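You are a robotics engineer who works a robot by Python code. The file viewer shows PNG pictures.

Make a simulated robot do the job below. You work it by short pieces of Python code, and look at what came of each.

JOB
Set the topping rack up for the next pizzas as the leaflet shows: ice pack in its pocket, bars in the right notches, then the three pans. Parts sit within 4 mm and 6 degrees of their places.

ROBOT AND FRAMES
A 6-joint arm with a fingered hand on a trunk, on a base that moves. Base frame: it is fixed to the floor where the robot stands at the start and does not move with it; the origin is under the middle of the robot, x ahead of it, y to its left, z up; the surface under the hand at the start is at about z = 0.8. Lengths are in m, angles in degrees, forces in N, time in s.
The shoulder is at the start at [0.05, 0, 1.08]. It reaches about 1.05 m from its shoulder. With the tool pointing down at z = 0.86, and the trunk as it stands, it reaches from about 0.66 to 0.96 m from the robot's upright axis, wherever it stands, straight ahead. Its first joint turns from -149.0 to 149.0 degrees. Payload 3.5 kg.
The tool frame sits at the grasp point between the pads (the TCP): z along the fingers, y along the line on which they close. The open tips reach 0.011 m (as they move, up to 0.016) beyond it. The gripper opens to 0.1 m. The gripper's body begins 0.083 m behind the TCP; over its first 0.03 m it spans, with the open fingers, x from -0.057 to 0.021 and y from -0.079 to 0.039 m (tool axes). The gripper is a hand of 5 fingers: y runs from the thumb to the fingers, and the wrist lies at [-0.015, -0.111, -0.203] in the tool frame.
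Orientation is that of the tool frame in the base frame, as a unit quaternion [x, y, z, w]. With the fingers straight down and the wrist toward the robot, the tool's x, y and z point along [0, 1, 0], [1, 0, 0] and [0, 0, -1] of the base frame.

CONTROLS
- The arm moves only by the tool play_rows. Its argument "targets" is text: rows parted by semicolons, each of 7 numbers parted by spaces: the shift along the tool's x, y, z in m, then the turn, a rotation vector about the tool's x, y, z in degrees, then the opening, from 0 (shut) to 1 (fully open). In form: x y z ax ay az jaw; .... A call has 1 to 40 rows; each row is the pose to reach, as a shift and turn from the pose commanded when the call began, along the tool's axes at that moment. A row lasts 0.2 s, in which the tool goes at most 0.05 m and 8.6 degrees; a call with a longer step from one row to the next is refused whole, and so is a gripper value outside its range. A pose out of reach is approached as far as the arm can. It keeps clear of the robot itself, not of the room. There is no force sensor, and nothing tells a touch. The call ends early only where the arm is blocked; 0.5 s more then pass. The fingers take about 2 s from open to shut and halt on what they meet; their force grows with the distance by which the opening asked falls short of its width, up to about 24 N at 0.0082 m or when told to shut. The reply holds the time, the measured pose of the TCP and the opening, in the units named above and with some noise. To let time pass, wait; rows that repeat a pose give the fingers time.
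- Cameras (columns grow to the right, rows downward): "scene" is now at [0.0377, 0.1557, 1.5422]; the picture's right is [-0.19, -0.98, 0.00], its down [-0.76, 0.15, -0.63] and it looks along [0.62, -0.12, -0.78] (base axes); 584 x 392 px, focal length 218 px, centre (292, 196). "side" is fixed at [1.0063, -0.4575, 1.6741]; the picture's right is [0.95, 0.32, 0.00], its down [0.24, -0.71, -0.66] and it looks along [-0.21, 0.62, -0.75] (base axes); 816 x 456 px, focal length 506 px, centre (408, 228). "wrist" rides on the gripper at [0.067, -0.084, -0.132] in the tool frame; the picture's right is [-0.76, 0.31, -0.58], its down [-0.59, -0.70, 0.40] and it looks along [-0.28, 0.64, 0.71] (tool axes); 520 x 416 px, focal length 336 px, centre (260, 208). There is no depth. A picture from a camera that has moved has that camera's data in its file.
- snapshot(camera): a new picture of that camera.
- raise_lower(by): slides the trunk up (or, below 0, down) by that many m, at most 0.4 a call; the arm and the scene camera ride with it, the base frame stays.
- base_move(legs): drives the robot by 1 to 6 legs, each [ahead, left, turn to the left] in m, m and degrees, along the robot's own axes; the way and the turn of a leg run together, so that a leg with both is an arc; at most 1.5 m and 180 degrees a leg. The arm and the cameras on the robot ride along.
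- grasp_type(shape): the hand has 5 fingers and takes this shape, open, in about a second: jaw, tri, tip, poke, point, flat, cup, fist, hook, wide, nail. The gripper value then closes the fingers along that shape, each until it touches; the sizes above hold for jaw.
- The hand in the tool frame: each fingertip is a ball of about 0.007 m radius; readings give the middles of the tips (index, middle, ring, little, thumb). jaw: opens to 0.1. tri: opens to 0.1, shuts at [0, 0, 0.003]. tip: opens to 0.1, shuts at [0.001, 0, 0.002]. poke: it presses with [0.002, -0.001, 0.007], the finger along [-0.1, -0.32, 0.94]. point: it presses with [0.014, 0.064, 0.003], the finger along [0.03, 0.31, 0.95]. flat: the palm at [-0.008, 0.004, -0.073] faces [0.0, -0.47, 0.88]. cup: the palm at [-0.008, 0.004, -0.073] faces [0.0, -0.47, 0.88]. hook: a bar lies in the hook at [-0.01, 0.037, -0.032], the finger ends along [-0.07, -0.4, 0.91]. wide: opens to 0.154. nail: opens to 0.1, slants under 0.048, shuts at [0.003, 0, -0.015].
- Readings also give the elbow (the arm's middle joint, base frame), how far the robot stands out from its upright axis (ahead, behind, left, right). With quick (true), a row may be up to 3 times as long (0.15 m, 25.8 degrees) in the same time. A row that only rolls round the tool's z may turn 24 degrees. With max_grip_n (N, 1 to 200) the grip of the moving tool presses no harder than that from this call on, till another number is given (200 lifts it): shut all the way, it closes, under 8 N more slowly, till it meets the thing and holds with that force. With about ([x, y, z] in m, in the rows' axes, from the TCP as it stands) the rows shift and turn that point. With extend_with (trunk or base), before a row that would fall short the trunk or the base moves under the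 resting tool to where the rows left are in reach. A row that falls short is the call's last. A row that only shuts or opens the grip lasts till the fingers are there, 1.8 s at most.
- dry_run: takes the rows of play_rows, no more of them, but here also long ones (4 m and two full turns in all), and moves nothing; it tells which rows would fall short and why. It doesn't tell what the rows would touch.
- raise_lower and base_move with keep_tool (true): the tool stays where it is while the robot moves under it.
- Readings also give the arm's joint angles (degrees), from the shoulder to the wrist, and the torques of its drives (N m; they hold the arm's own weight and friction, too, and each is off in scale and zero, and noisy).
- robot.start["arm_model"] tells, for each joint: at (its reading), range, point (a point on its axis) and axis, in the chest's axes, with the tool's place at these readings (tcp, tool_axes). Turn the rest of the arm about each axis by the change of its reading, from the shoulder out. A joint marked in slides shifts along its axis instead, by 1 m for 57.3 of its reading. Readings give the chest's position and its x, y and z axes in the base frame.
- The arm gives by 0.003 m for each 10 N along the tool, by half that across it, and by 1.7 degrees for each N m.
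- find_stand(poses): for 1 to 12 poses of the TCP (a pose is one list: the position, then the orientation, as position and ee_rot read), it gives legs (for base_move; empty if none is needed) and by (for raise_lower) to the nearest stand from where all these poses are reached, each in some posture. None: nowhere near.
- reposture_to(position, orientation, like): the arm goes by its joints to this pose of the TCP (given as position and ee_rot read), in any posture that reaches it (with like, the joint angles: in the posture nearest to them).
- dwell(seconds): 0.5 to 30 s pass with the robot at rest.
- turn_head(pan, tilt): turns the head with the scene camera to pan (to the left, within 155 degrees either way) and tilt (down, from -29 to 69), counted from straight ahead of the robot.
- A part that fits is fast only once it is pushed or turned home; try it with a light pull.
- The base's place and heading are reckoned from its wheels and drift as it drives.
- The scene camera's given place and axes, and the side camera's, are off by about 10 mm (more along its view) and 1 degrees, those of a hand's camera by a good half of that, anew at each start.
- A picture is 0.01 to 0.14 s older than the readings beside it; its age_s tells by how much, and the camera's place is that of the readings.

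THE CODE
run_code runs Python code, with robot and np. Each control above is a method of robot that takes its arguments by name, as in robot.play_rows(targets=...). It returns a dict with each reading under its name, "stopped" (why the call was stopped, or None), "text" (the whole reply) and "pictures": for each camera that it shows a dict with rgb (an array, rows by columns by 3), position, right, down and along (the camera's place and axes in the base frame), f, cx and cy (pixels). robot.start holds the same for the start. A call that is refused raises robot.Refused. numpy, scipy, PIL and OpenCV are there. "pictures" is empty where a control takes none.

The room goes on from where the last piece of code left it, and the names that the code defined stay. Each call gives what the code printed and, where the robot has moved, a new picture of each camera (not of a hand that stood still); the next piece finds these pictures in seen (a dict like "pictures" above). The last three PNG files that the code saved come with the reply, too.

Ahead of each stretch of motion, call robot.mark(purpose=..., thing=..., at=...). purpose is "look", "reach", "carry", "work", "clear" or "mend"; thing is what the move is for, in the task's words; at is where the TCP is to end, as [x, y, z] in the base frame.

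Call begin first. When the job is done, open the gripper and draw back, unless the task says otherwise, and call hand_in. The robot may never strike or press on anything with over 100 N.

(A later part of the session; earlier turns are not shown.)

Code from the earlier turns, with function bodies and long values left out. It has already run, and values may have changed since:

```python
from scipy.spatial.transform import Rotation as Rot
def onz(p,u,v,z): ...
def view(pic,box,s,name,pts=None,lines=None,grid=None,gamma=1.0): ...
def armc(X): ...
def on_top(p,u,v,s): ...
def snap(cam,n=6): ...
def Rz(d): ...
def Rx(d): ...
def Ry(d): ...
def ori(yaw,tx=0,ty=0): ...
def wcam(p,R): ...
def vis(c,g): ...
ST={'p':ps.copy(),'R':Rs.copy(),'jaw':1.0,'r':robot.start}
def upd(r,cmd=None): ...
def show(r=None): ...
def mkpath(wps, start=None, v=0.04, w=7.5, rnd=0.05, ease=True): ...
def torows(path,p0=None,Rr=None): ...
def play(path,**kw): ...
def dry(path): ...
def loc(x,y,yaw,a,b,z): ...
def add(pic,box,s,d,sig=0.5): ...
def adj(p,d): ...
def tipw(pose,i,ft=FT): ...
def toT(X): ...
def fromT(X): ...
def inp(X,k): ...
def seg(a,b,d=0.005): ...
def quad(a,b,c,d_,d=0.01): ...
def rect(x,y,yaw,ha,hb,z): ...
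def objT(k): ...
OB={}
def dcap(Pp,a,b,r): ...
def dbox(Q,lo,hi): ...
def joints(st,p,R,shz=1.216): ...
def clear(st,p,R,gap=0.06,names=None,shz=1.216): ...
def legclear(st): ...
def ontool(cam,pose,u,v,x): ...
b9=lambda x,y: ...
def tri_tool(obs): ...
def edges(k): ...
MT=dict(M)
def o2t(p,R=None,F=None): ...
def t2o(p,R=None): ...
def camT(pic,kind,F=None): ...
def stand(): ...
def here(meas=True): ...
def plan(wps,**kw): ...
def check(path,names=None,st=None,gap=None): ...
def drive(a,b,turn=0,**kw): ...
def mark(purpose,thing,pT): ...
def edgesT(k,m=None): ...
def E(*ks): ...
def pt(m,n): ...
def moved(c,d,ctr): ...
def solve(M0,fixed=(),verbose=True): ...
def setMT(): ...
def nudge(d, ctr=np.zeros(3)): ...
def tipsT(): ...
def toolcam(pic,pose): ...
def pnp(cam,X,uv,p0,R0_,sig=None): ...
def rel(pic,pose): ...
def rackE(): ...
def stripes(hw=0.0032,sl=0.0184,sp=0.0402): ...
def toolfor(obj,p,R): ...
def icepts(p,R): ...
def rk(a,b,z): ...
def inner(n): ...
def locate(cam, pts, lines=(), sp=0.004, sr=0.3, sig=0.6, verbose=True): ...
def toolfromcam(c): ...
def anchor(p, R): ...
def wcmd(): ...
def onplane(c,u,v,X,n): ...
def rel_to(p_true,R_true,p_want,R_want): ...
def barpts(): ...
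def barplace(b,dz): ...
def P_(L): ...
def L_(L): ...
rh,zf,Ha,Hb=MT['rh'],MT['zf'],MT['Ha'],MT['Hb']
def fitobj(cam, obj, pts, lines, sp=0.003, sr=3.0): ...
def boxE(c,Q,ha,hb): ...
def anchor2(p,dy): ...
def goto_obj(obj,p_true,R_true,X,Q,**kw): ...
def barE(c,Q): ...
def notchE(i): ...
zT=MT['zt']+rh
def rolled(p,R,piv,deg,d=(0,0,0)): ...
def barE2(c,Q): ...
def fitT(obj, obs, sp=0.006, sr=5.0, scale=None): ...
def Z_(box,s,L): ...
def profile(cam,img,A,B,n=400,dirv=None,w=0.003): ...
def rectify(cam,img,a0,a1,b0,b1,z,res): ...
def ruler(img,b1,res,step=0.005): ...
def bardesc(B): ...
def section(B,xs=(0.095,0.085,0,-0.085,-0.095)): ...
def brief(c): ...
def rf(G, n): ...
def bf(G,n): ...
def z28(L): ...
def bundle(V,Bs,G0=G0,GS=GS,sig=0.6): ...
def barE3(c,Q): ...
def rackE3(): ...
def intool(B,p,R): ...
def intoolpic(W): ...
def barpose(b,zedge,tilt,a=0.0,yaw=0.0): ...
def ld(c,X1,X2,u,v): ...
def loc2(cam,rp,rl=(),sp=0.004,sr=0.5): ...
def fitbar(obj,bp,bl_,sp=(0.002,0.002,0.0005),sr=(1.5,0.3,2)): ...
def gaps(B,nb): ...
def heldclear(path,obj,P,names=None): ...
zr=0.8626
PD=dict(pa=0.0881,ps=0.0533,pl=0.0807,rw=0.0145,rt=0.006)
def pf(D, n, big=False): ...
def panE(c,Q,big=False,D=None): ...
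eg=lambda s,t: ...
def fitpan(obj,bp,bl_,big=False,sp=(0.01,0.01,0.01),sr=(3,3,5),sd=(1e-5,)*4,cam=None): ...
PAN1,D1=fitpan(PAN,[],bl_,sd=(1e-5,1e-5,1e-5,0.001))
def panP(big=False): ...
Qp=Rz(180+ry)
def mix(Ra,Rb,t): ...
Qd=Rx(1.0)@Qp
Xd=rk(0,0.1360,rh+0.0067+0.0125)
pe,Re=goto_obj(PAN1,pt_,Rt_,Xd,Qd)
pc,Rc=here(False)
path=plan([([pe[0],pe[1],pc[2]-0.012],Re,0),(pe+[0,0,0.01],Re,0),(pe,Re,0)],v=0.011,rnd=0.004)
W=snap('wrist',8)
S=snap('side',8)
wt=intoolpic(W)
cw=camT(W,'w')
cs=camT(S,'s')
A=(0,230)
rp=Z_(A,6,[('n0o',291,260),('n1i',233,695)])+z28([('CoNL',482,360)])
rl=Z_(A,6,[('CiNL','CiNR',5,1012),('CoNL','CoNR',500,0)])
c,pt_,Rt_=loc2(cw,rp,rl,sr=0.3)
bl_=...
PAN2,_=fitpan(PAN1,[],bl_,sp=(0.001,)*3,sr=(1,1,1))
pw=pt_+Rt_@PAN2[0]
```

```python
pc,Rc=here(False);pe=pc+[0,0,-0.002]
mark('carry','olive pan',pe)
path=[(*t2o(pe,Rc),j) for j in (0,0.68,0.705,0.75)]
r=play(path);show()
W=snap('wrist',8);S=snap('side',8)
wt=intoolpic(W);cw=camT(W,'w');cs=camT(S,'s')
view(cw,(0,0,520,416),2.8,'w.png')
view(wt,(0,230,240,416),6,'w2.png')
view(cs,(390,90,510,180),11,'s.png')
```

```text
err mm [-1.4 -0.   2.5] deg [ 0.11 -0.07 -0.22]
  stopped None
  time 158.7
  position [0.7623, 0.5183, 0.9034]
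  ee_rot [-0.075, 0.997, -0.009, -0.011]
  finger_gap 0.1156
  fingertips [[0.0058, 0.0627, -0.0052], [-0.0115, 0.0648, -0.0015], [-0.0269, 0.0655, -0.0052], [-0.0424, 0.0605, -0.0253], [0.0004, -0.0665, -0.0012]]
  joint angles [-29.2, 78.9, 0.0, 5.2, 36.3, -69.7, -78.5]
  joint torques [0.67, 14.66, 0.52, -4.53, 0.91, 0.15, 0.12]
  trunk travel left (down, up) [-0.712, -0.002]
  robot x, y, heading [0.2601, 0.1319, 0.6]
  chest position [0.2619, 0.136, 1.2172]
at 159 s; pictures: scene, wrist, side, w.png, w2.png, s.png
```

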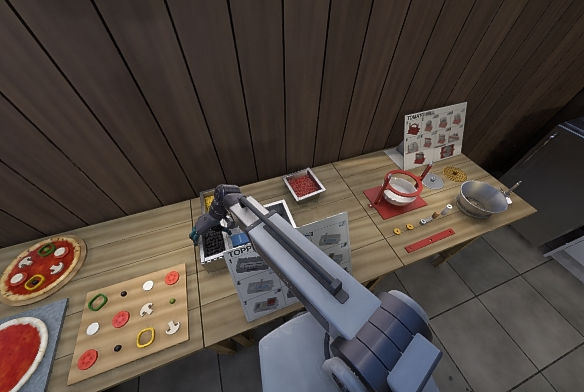

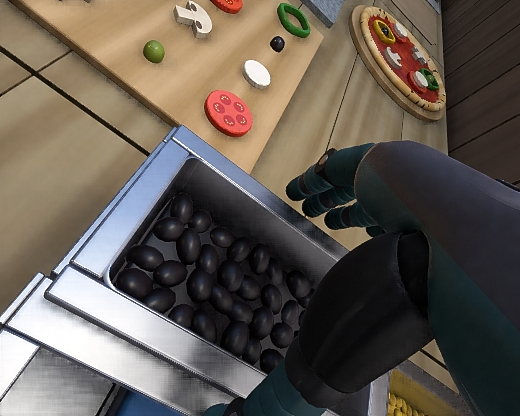

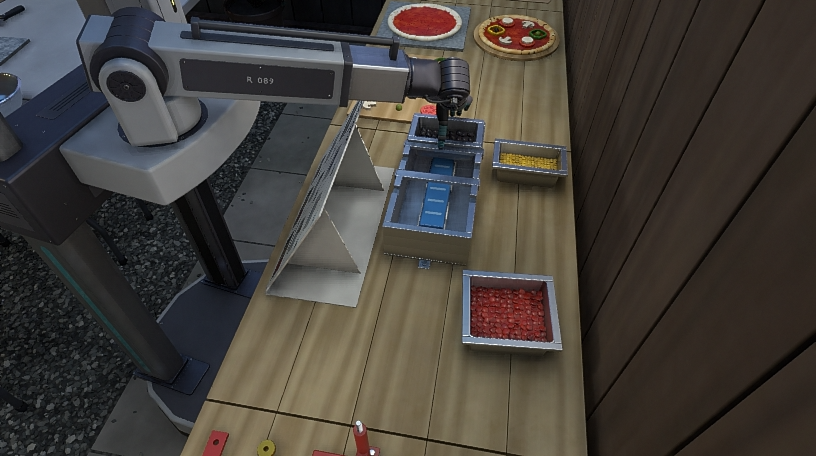

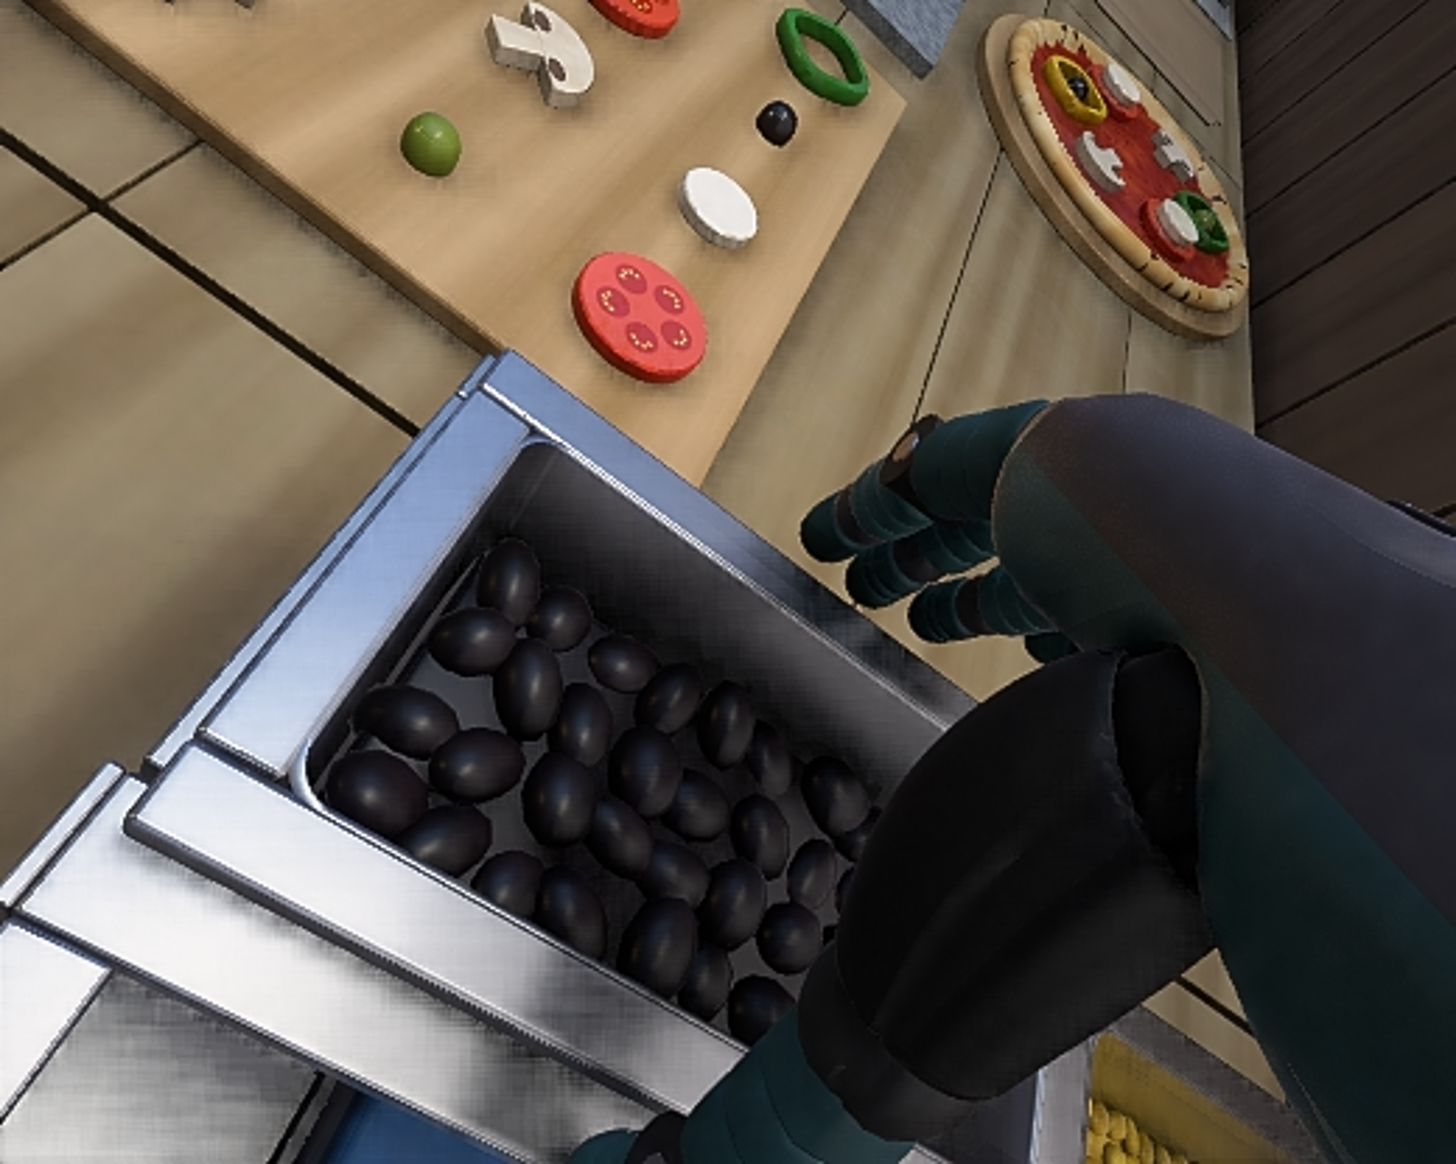

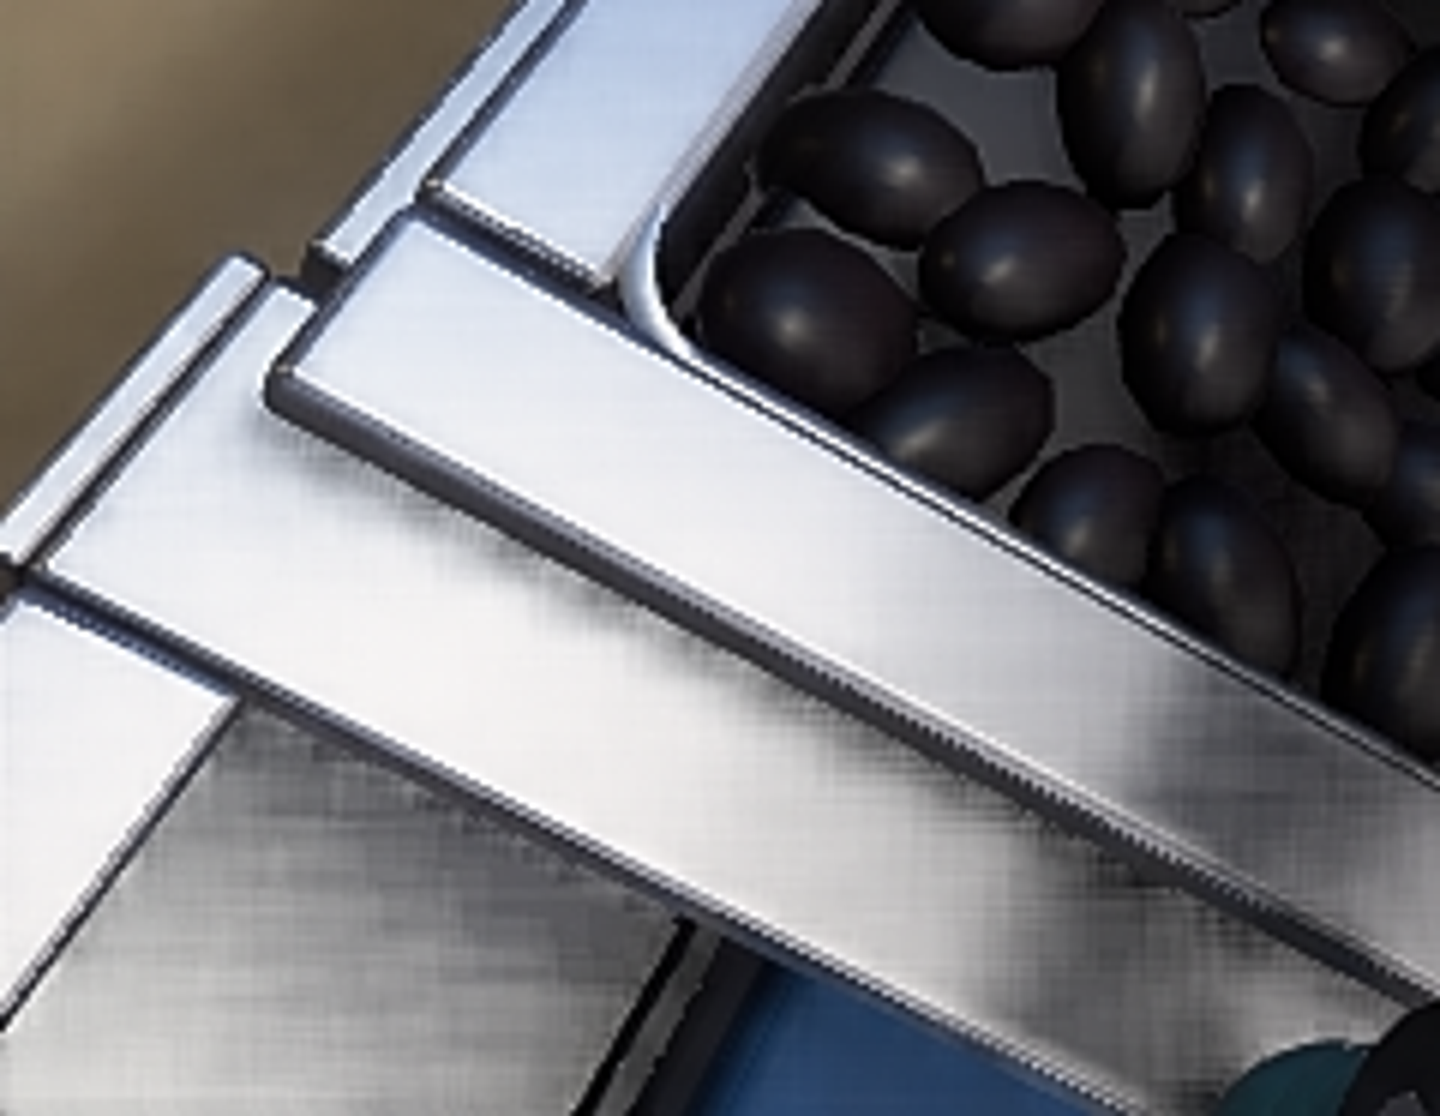

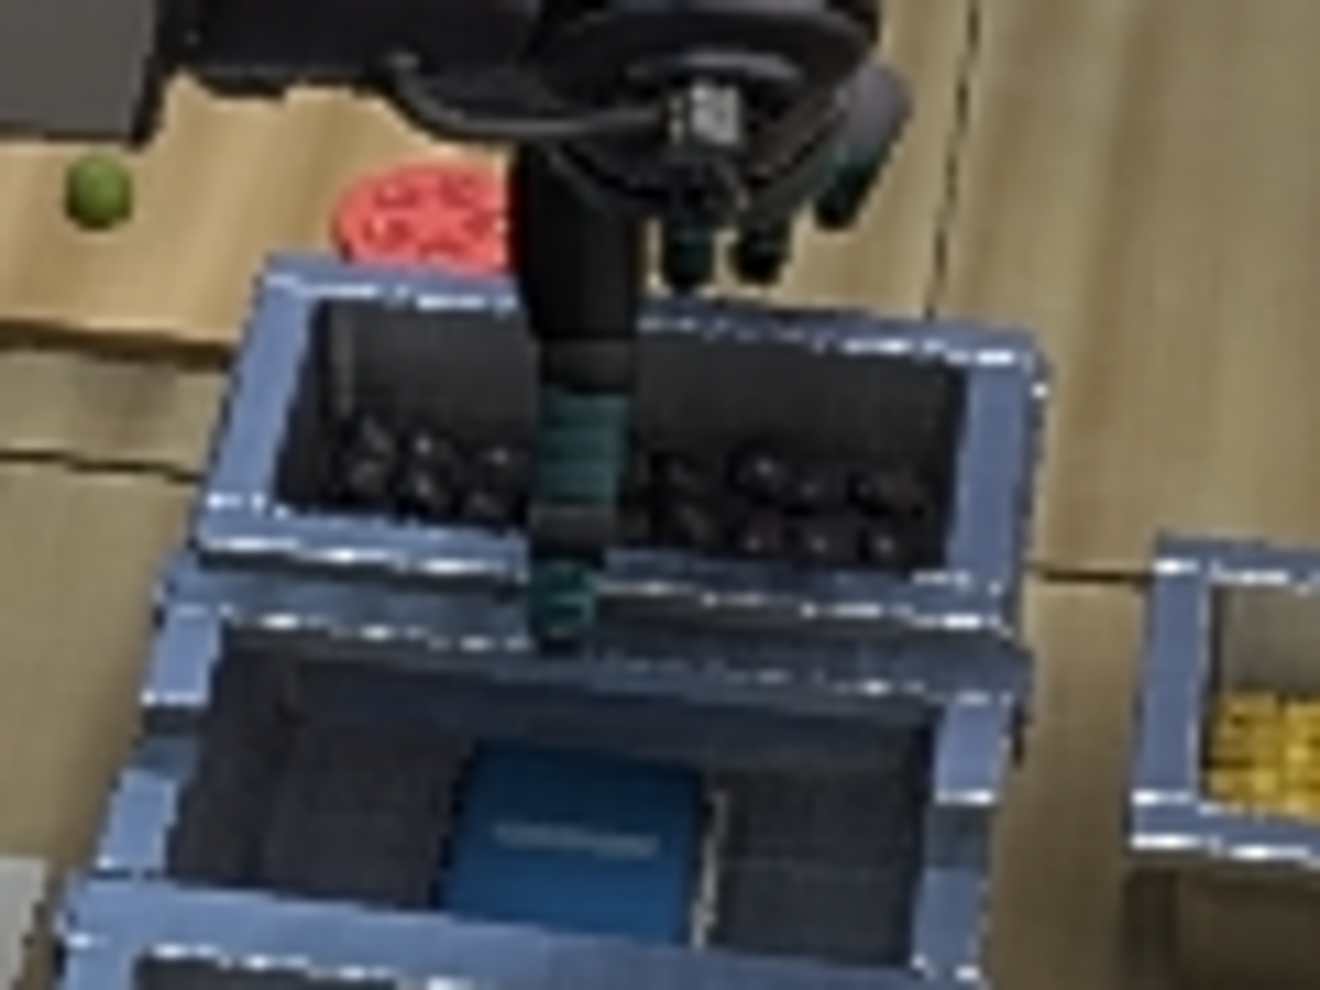

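```python
A=(0,230)
rp=Z_(A,6,[('n0o',308,255),('n1i',245,697)])+z28([('CoNL',489,355)])
rl=Z_(A,6,[('CiNL','CiNR',5,1026),('CoNL','CoNR',517,0)])
c,pt_,Rt_=loc2(cw,rp,rl,sr=0.3)
bl_=Z_(A,6,[(*eg('n','t'),556,0),(*eg('n','t'),275,362),(*eg('R','t'),290,385),(*eg('R','t'),700,603),(*eg('R','t'),1400,985),(*eg('R','b'),285,415),(*eg('R','b'),700,632),(*eg('R','b'),1380,1003)])+z28([(*eg('n','t'),503,353),(*eg('L','t'),517,352),(*eg('L','t'),700,490),(*eg('L','t'),975,700),(*eg('f','t'),1092,1050),(*eg('f','t'),1085,1150)])
OL,D_=fitpan((rk(0,0.1355,rh+0.0067),Qp),[],bl_,sp=(0.003,)*3,sr=(1,1,1),sd=(0.0005,0.0005,1e-5,0.001),cam=c)
print(OL[0],zT)
print([np.round(pt_+Rt_@np.array(t)-[0,0,0.007+zT],4) for t in ST['r']['fingertips']])
view(c,(0,0,520,416),2.8,'w.png',lines=panE(*OL,D=D_))
print(list(OB.keys()))
```

```text
shift mm [ 3.1 -0.2 -2.1] turn [-0.12 -0.03 -0.07] rms 0.59 sd [0.8 0.7 1. ]
[ 0.8 -0.7 -0.3  0.6 -0.7 -0.1 -0.4  0.8]
tool [-0.0045  0.1379  0.9021] cmd [-0.0057  0.1382  0.9009] [-0.03 -0.31 -0.23]
moved [-0.3  1.2  2.9] [-0.11 -0.26 -0.14] sd [0.4 0.5 0.7] [0.61 0.32 0.14] {'pa': np.float64(88.2), 'ps': np.float64(53.2), 'pl': 80.7, 'rw': np.float64(13.5), 'rt': np.float64(7.5)} [-1.   1.3 -0.2 -0.5  0.4  0.2 -0.4  0.8 -0.3  0.3 -0.2 -0.2 -0.1  0.1]
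[-0.0004  0.137   0.9029] 0.8932796257168961
[array([-0.0095,  0.2007,  0.006 ]), array([0.0077, 0.2025, 0.0019]), array([0.0232, 0.2031, 0.0053]), array([0.0391, 0.1983, 0.0252]), array([-0.0055,  0.0714,  0.0042])]
['leaf', 'mill', 'rack', 'wall', 'corn', 'olive', 'red', 'ice']
at 159 s; pictures: w.png
```

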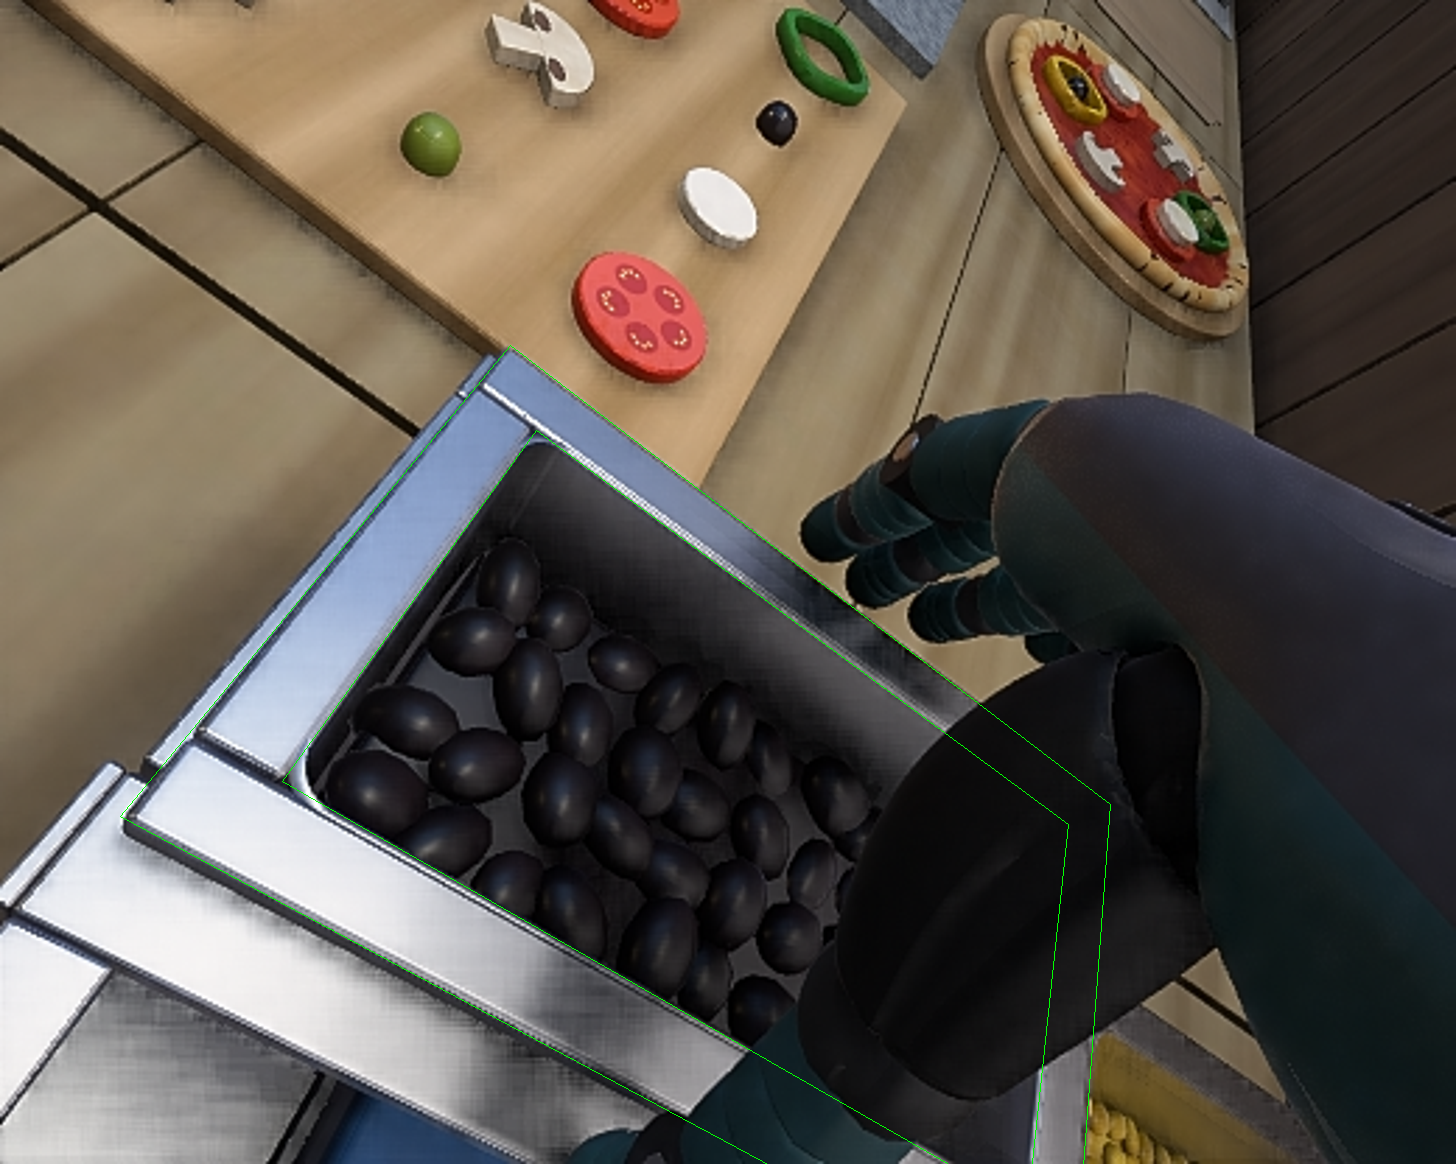

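```python
OB['olive']=OL[0]-[0,0,0.002]+panP()@OL[1].T
PANc=(np.array([-0.004,-0.0005,-0.0072]),np.diag([1.,-1,-1]))
Xc=np.array([MT['cx'],MT['cy'],zr+0.0015]);Qc=Rz(180+MT['cyaw'])
pg,Rg=toolfor(PANc,Xc,Qc);pg=pg-[0.0015,-0.001,0.0012];print(pg)
pc,Rc=here(False)
wps=[(pc+[0.004,0,0.036],Rc,0.77),([0.10,0.128,0.94],Rg,0.79),(pg+[-0.008,0,0.06],Rg,0.79),(pg+[0,0,0.024],Rg,0.79)]
path=plan(wps,v=0.034,rnd=0.022)
check(path,names=['leaf','wall','rack','olive','corn','red'],gap=0.12)
for p,R,j in path: print(np.round(o2t(p),3),round(j,2))
check([(*t2o(pg,Rg),0.7)],names=['leaf','wall','rack','olive'],gap=0.12)
print(robot.dry_run(targets=torows(path+[(*t2o(pg,Rg),0.76)]))['text'][:300])
```

```text
[0.2039 0.1207 0.8557]
rows 10 L 0.575 0.767 j6 71 75 j7 -85 -77 {'leaf': (37, 'boom', 9), 'rack': (15, 'fing', 0), 'olive': (11, 'fing', 0), 'corn': (10, 'thumb', 9), 'wall': (56, 'wrist', 9)}
[-0.004  0.138  0.918] 0.76
[0.012 0.137 0.936] 0.77
[0.043 0.134 0.938] 0.78
[0.074 0.131 0.939] 0.78
[0.106 0.128 0.938] 0.79
[0.136 0.125 0.931] 0.79
[0.167 0.123 0.923] 0.79
[0.192 0.121 0.91 ] 0.79
[0.201 0.121 0.891] 0.79
[0.204 0.121 0.88 ] 0.79
rows 1 L 0.772 0.772 j6 72 72 j7 -86 -86 {'leaf': (27, 'boom', 0), 'wall': (56, 'wrist', 0)}
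every row is in reach
fingertips at the last pose, as now bent (base frame): [[0.956, 0.596, 0.864], [0.973, 0.601, 0.86], [0.989, 0.603, 0.864], [1.005, 0.601, 0.884], [0.983, 0.47, 0.86]]
at 159 s; pictures: scene, wrist, side
```

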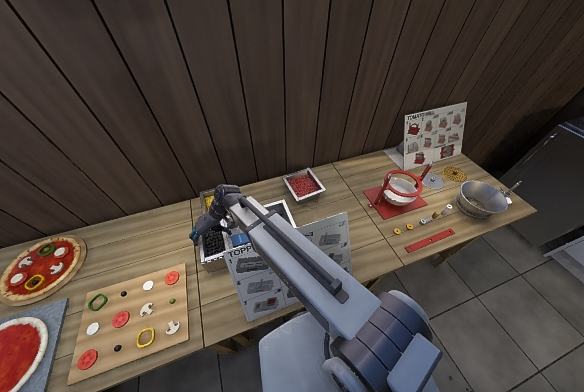

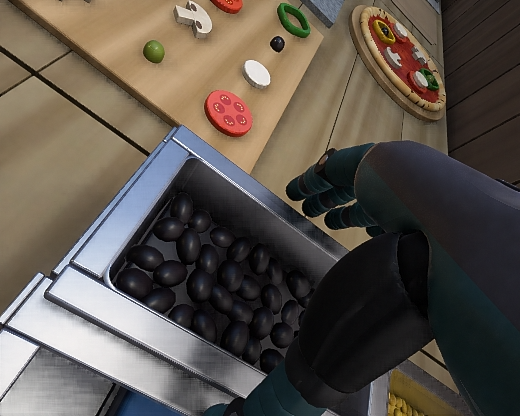

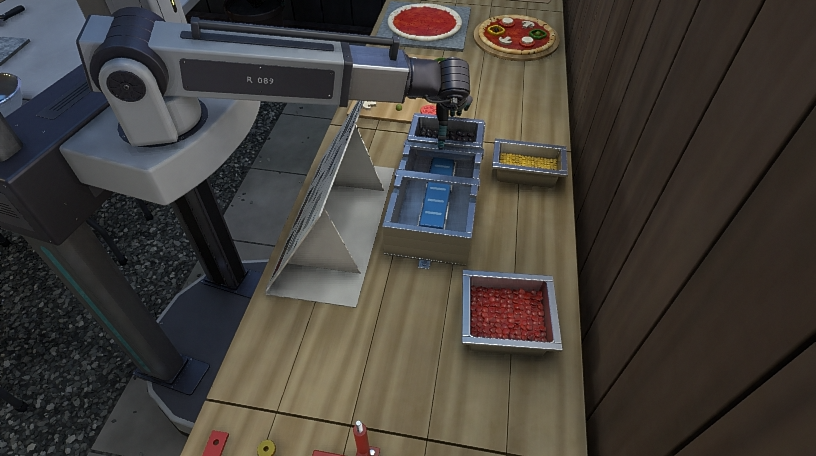

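```python
mark('reach','corn pan',pg)
r=play(path);show()
W=snap('wrist',8);S=snap('side',8)
wt=intoolpic(W);cw=camT(W,'w');cs=camT(S,'s')
view(cw,(0,0,520,416),2.8,'w.png',lines=panE(Xc,Qc))
view(cs,(390,90,510,180),11,'s.png',lines=panE(OL[0]-[0,0,0.0015],OL[1])[:1])
```

```text
err mm [-1.  -2.3  2.5] deg [ 0.1   0.24 -0.24]
  stopped None
  time 161.1
  position [0.9723, 0.5323, 0.8822]
  ee_rot [-0.078, 0.997, 0.001, -0.002]
  finger_gap 0.1223
  fingertips [[0.0065, 0.0661, -0.0068], [-0.0111, 0.0681, -0.0024], [-0.0272, 0.0678, -0.005], [-0.043, 0.0625, -0.0279], [-0.0006, -0.0691, -0.0034]]
  joint angles [-22.1, 80.0, 0.0, 16.1, 37.7, -73.9, -85.2]
  joint torques [-0.17, 20.42, 0.2, -4.74, 0.81, 0.16, 0.08]
  trunk travel left (down, up) [-0.712, -0.002]
  robot x, y, heading [0.2601, 0.1319, 0.6]
  chest position [0.2625, 0.136, 1.2172]
at 161 s; pictures: scene, wrist, side, w.png, s.png
```

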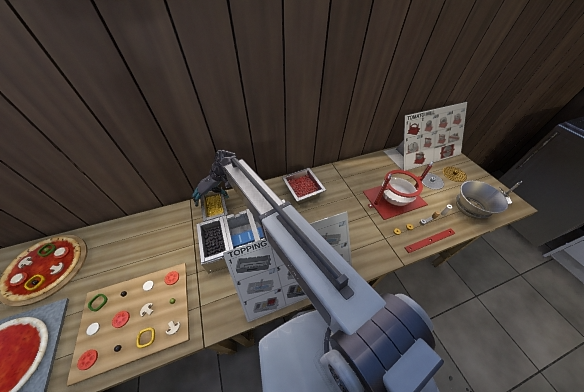

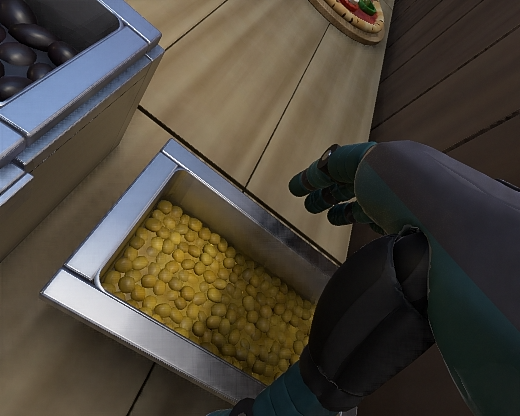

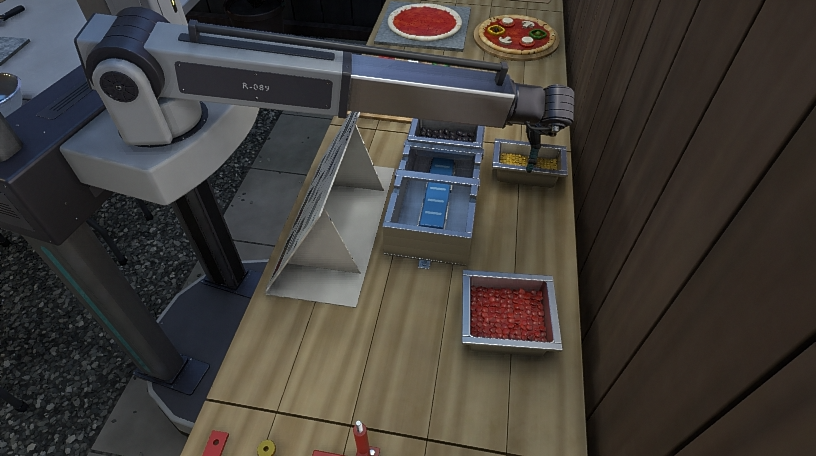

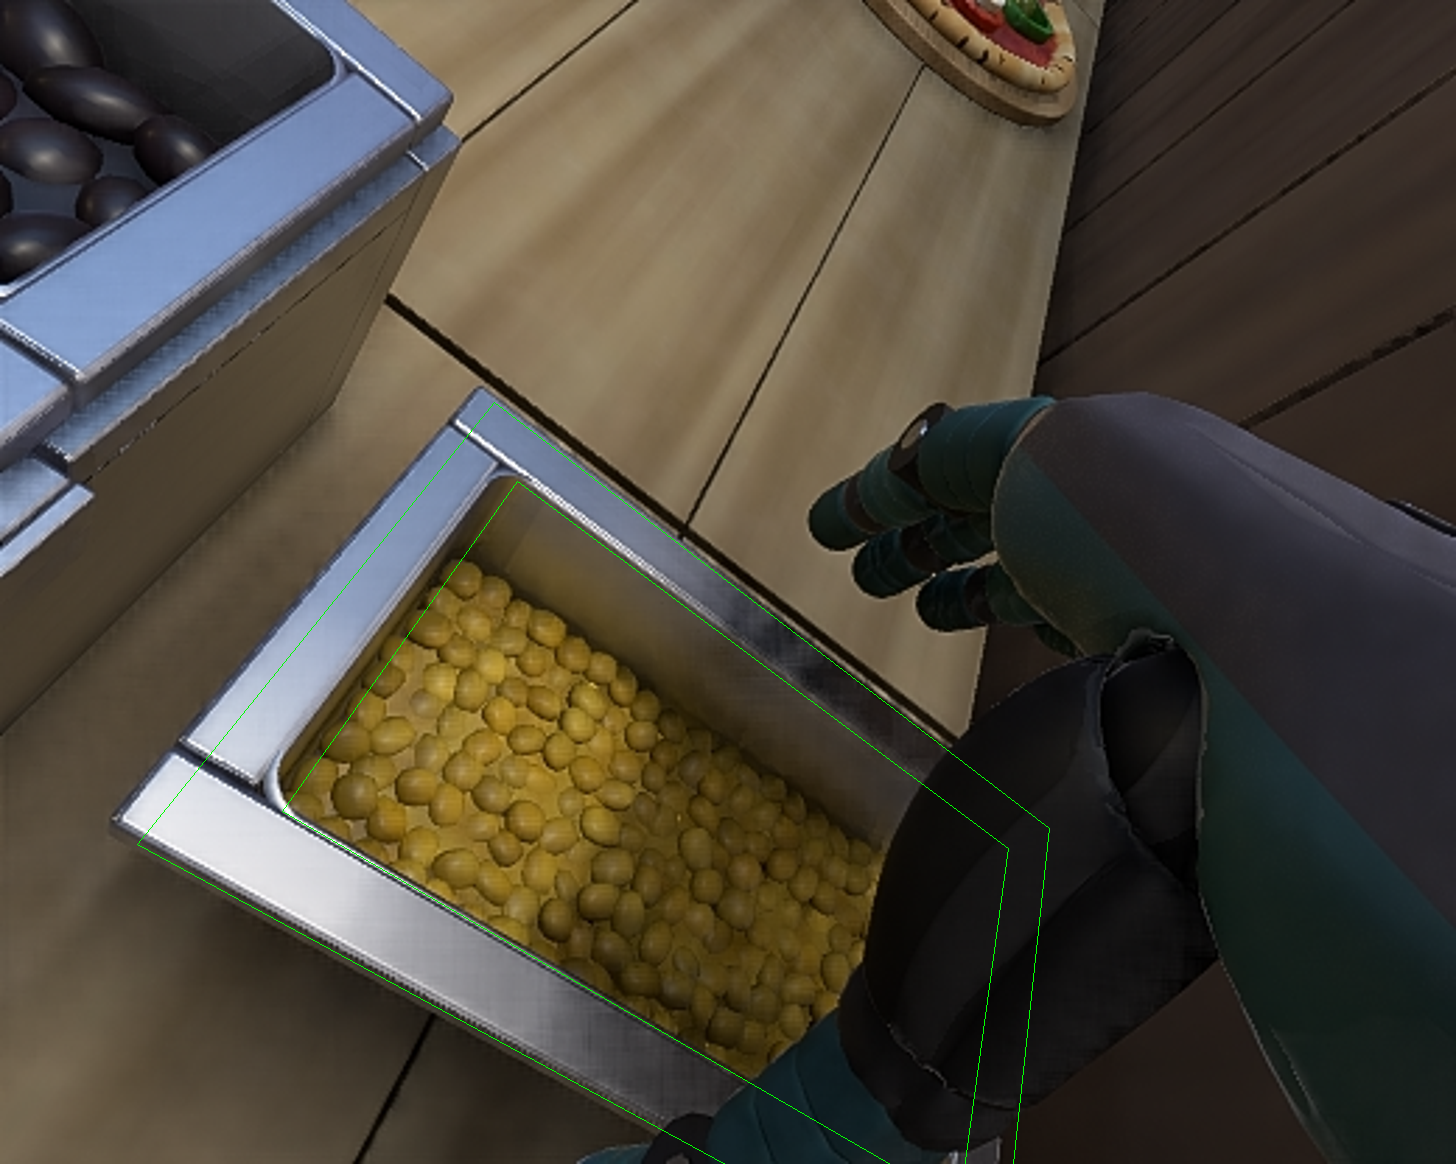

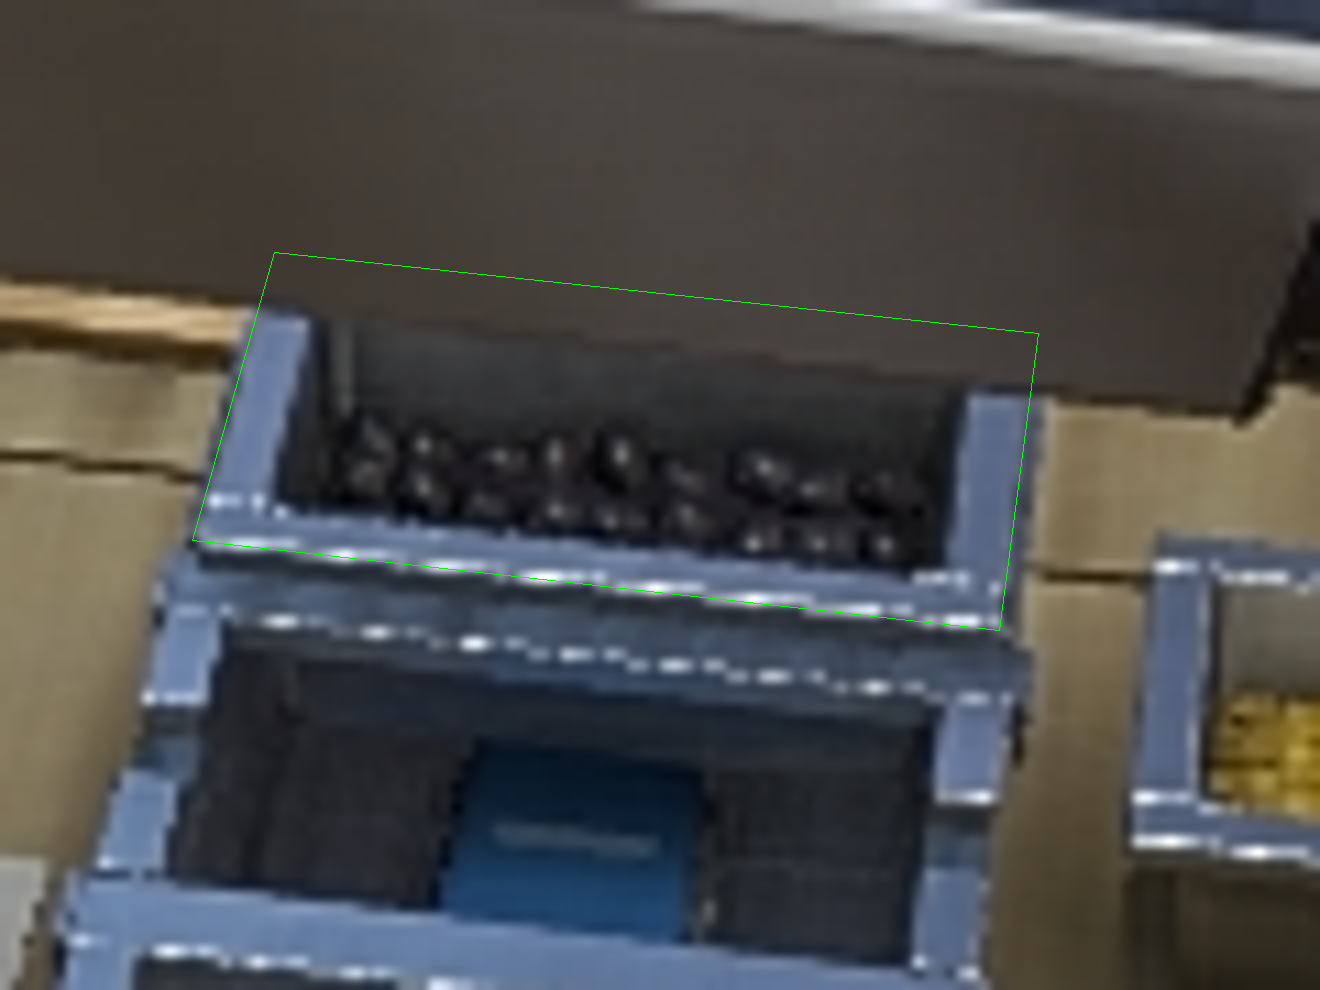

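```python
view(cw,(0,0,180,210),6,'a.png',gamma=0.7)
view(cw,(30,120,350,416),4.2,'b.png',gamma=0.65)
view(cw,(320,390,380,416),14,'c.png',gamma=0.65)
```

```text
at 161 s; pictures: a.png, b.png, c.png
```

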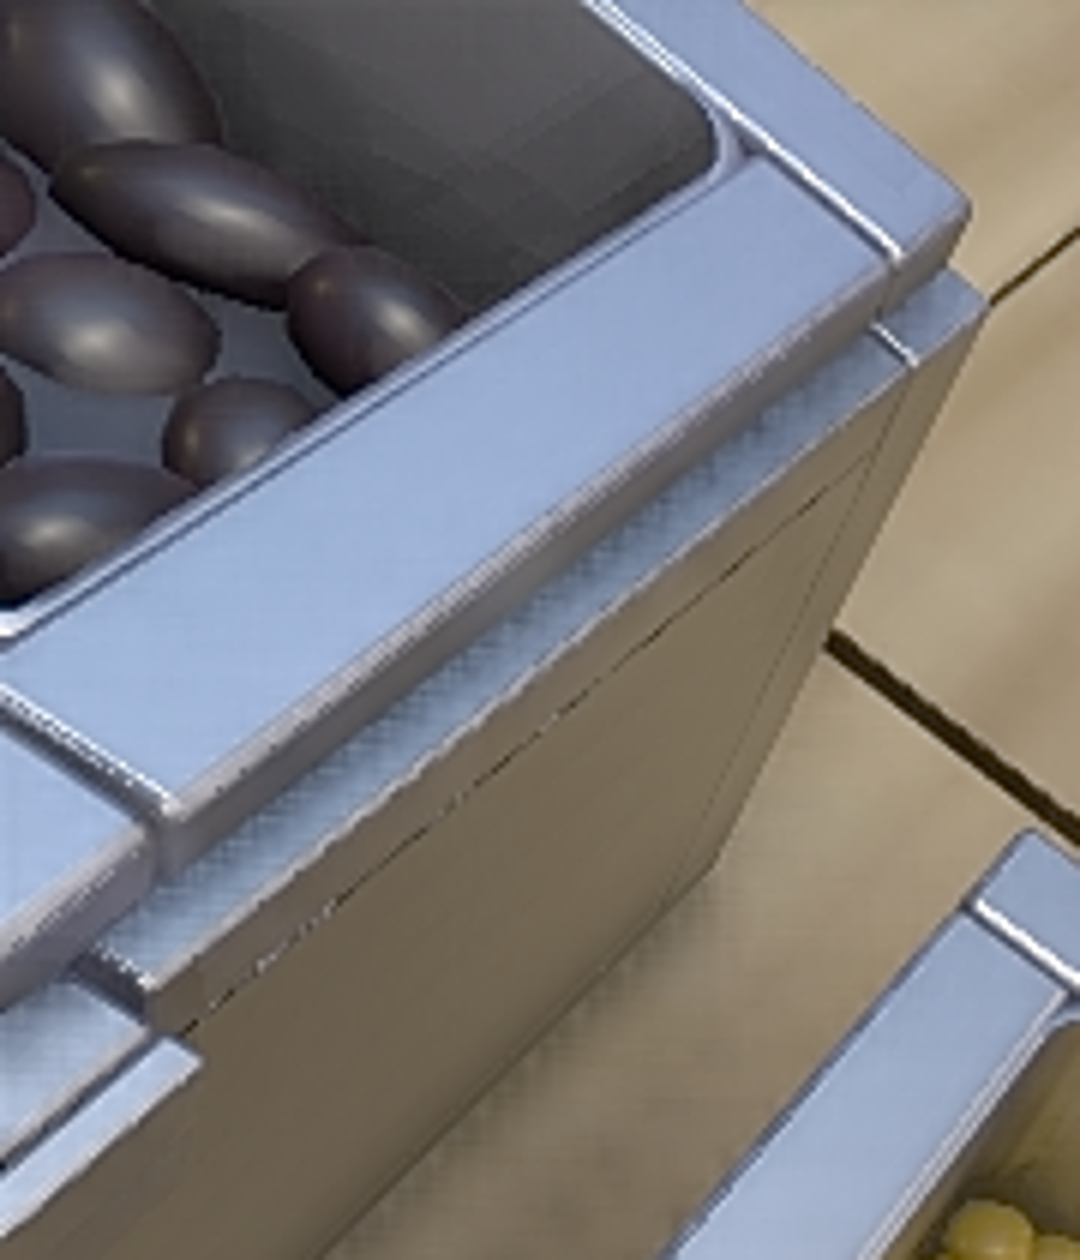

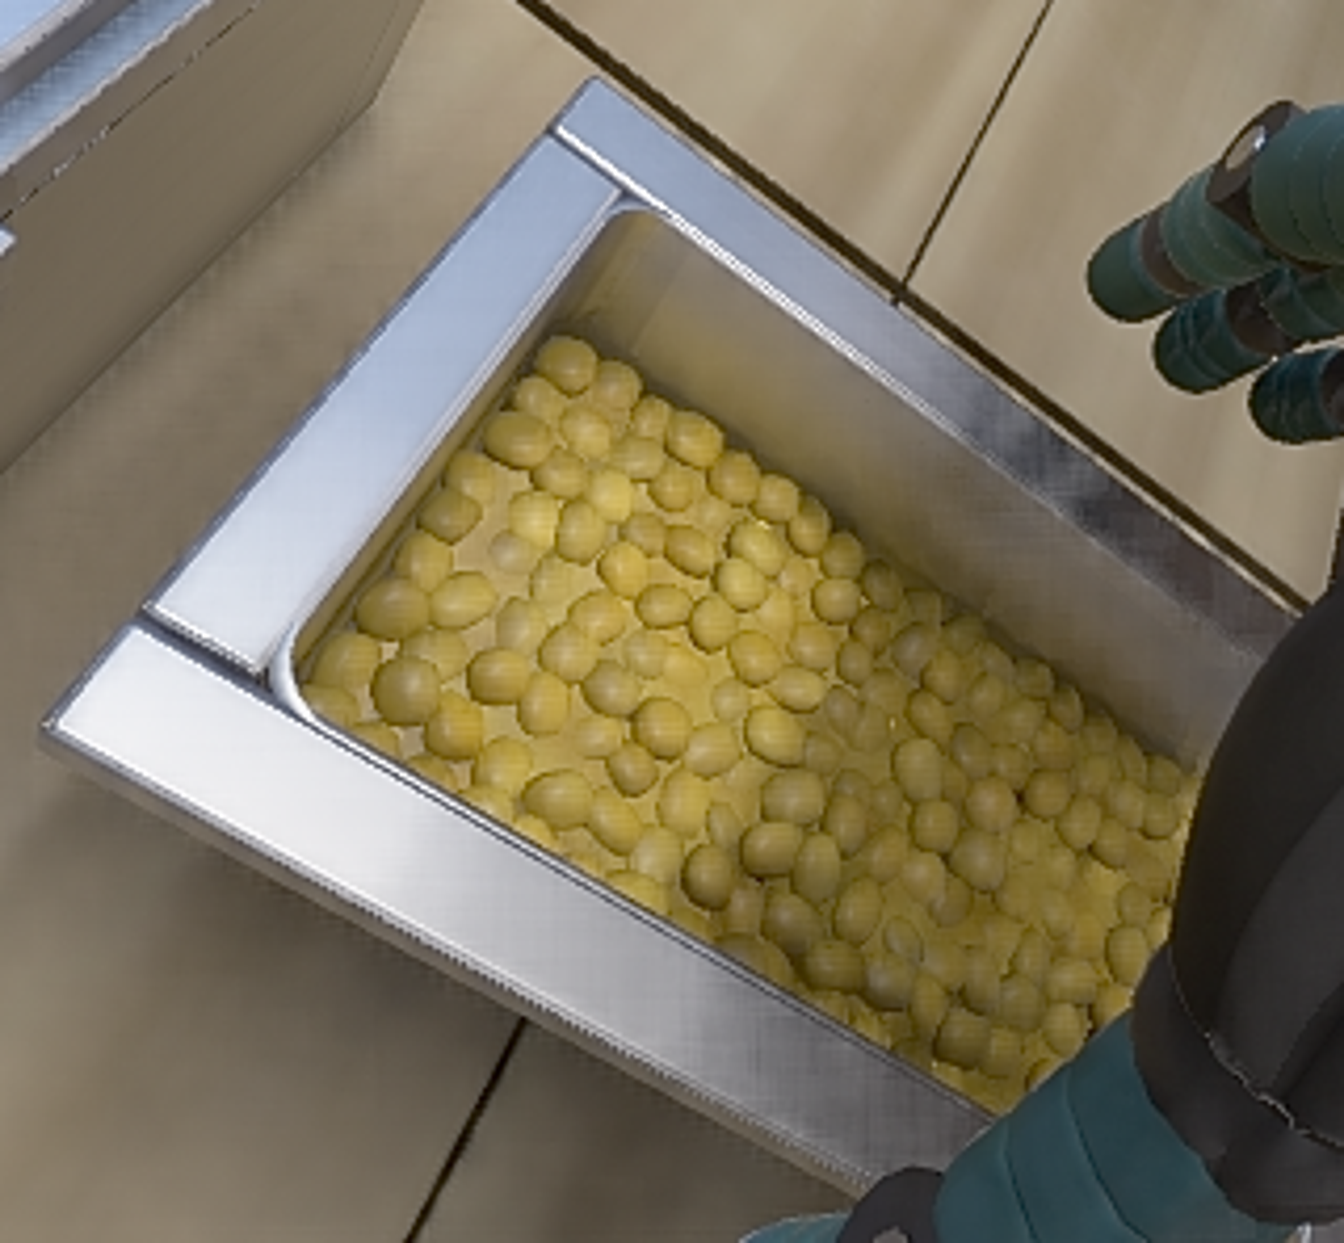

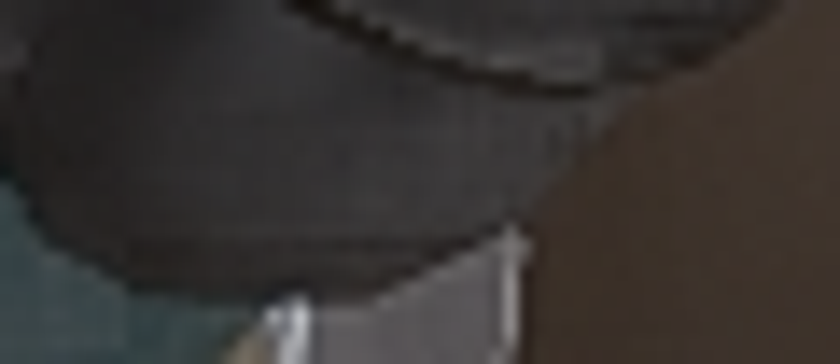

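```python
A=(0,0)
rp=Z_(A,6,[('CoFL',990,300),('f0o',150,995)])
rl=Z_(A,6,[('CoFL','CoFR',600,625),('CoFL','CoNL',950,268)])
c,pt_,Rt_=loc2(cw,rp,rl,sr=0.3)
# olive far end from the opposite side
bl_=Z_(A,6,[(*eg('f','t'),965,212),(*eg('f','t'),560,522),(*eg('f','t'),180,815),(*eg('f','b'),945,267),(*eg('f','b'),560,572),(*eg('f','b'),170,878),(*eg('L','t'),745,0),(*eg('L','t'),965,195)])
OL2,D_=fitpan((OL[0]-[0,0,0.0015],OL[1]),[],bl_,sp=(0.0007,0.0007,0.003),sr=(0.5,0.5,0.3),sd=(1e-5,1e-5,1e-5,0.002),cam=c);print(OL2[0]-[0,0,zT])
B=(30,120)
bl_=Z_(B,4.2,[(*eg('n','t'),585,82),(*eg('n','t'),350,355),(*eg('n','t'),48,715),(*eg('R','t'),55,738),(*eg('R','t'),450,957),(*eg('R','t'),860,1185),(*eg('L','t'),605,80),(*eg('L','t'),900,307),(*eg('L','t'),1295,618)])+Z_((320,390),14,[(*eg('f','t'),522,260),(*eg('f','t'),517,350)])
p,R=here();P0=intool((Xc,Qc),p-[0,0,0.0023],R)
PC,_=fitpan(P0,[],bl_,sr=(0.4,0.4,2))
print(PC[0],np.degrees(Rot.from_matrix(PC[1]@np.diag([1,-1,-1.])).as_rotvec()))
print('corn world',pt_+Rt_@PC[0],Xc)
```

```text
shift mm [ 3.4  0.1 -2. ] turn [-0.05 -0.04 -0.11] rms 0.13 sd [0.8 0.5 1.2]
[ 0.   0.2  0.   0.  -0.2 -0.1]
tool [0.2057 0.1189 0.8798] cmd [0.2039 0.1207 0.8797] [ 0.16  0.03 -0.19]
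moved [0.1 0.1 0.8] [0.31 0.17 0.23] sd [0.2 0.7 0.9] [0.46 0.46 0.19] {'pa': np.float64(88.1), 'ps': np.float64(53.2), 'pl': 80.7, 'rw': np.float64(13.5), 'rt': np.float64(6.8)} [-0.2 -0.1  0.2 -0.   0.1 -0.1 -0.3  0.3]
[-0.0003  0.1371  0.0089]
bar in tool [-6.9  0.6 15.8] [ 0.13 -0.22 -0.24]
moved [ 4.3 -0.4  0.9] [-0.12  0.3   0.39] sd [0.1 0.2 0.3] [0.28 0.25 0.13] {'pa': np.float64(88.1), 'ps': np.float64(53.2), 'pl': 80.7, 'rw': np.float64(13.5), 'rt': np.float64(6.7)} [-0.  -0.5  0.4 -0.1 -0.   0.2  0.1 -0.4  0.2 -0.2  0.2]
[-0.0027  0.0002  0.0167] [0.0152 0.0849 0.1526]
corn world [0.2084 0.1192 0.8631] [0.2094 0.1192 0.8641]
at 161 s; pictures: none, as the robot has not moved
```

```python
pc,Rc=here(False)
PANc=(np.array([-0.0035,-0.0003,-0.0070]),np.diag([1.,-1,-1]))
d=PC[0]-PANc[0];pe=pc+Rc@d;Re=Rc;print(pe)
mark('reach','corn pan',pe)
path=plan([(pe,Re,0.76)],v=0.013)
r=play(path);show()
W=snap('wrist',8);wt=intoolpic(W)
view(wt,(0,0,520,416),2.8,'w.png',lines=panE(*PANc),gamma=0.75)
```

```text
[0.2031 0.1212 0.856 ]
err mm [-0.5 -0.6  3.7] deg [ 0.11  0.12 -0.24]
  stopped None
  time 162.4
  position [0.972, 0.5344, 0.8597]
  ee_rot [-0.078, 0.997, 0.001, -0.001]
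  finger_gap 0.1174
  fingertips [[0.0064, 0.0636, -0.0049], [-0.0103, 0.065, -0.0019], [-0.027, 0.0657, -0.0044], [-0.0425, 0.0626, -0.027], [-0.0001, -0.066, -0.001]]
  joint angles [-22.2, 78.3, 0.0, 16.4, 38.0, -72.5, -86.2]
  joint torques [0.7, 19.65, 0.21, -4.47, 0.91, 0.11, 0.01]
  trunk travel left (down, up) [-0.712, -0.002]
  robot x, y, heading [0.2601, 0.1319, 0.6]
  chest position [0.2624, 0.136, 1.2172]
at 162 s; pictures: scene, wrist, side, w.png
```

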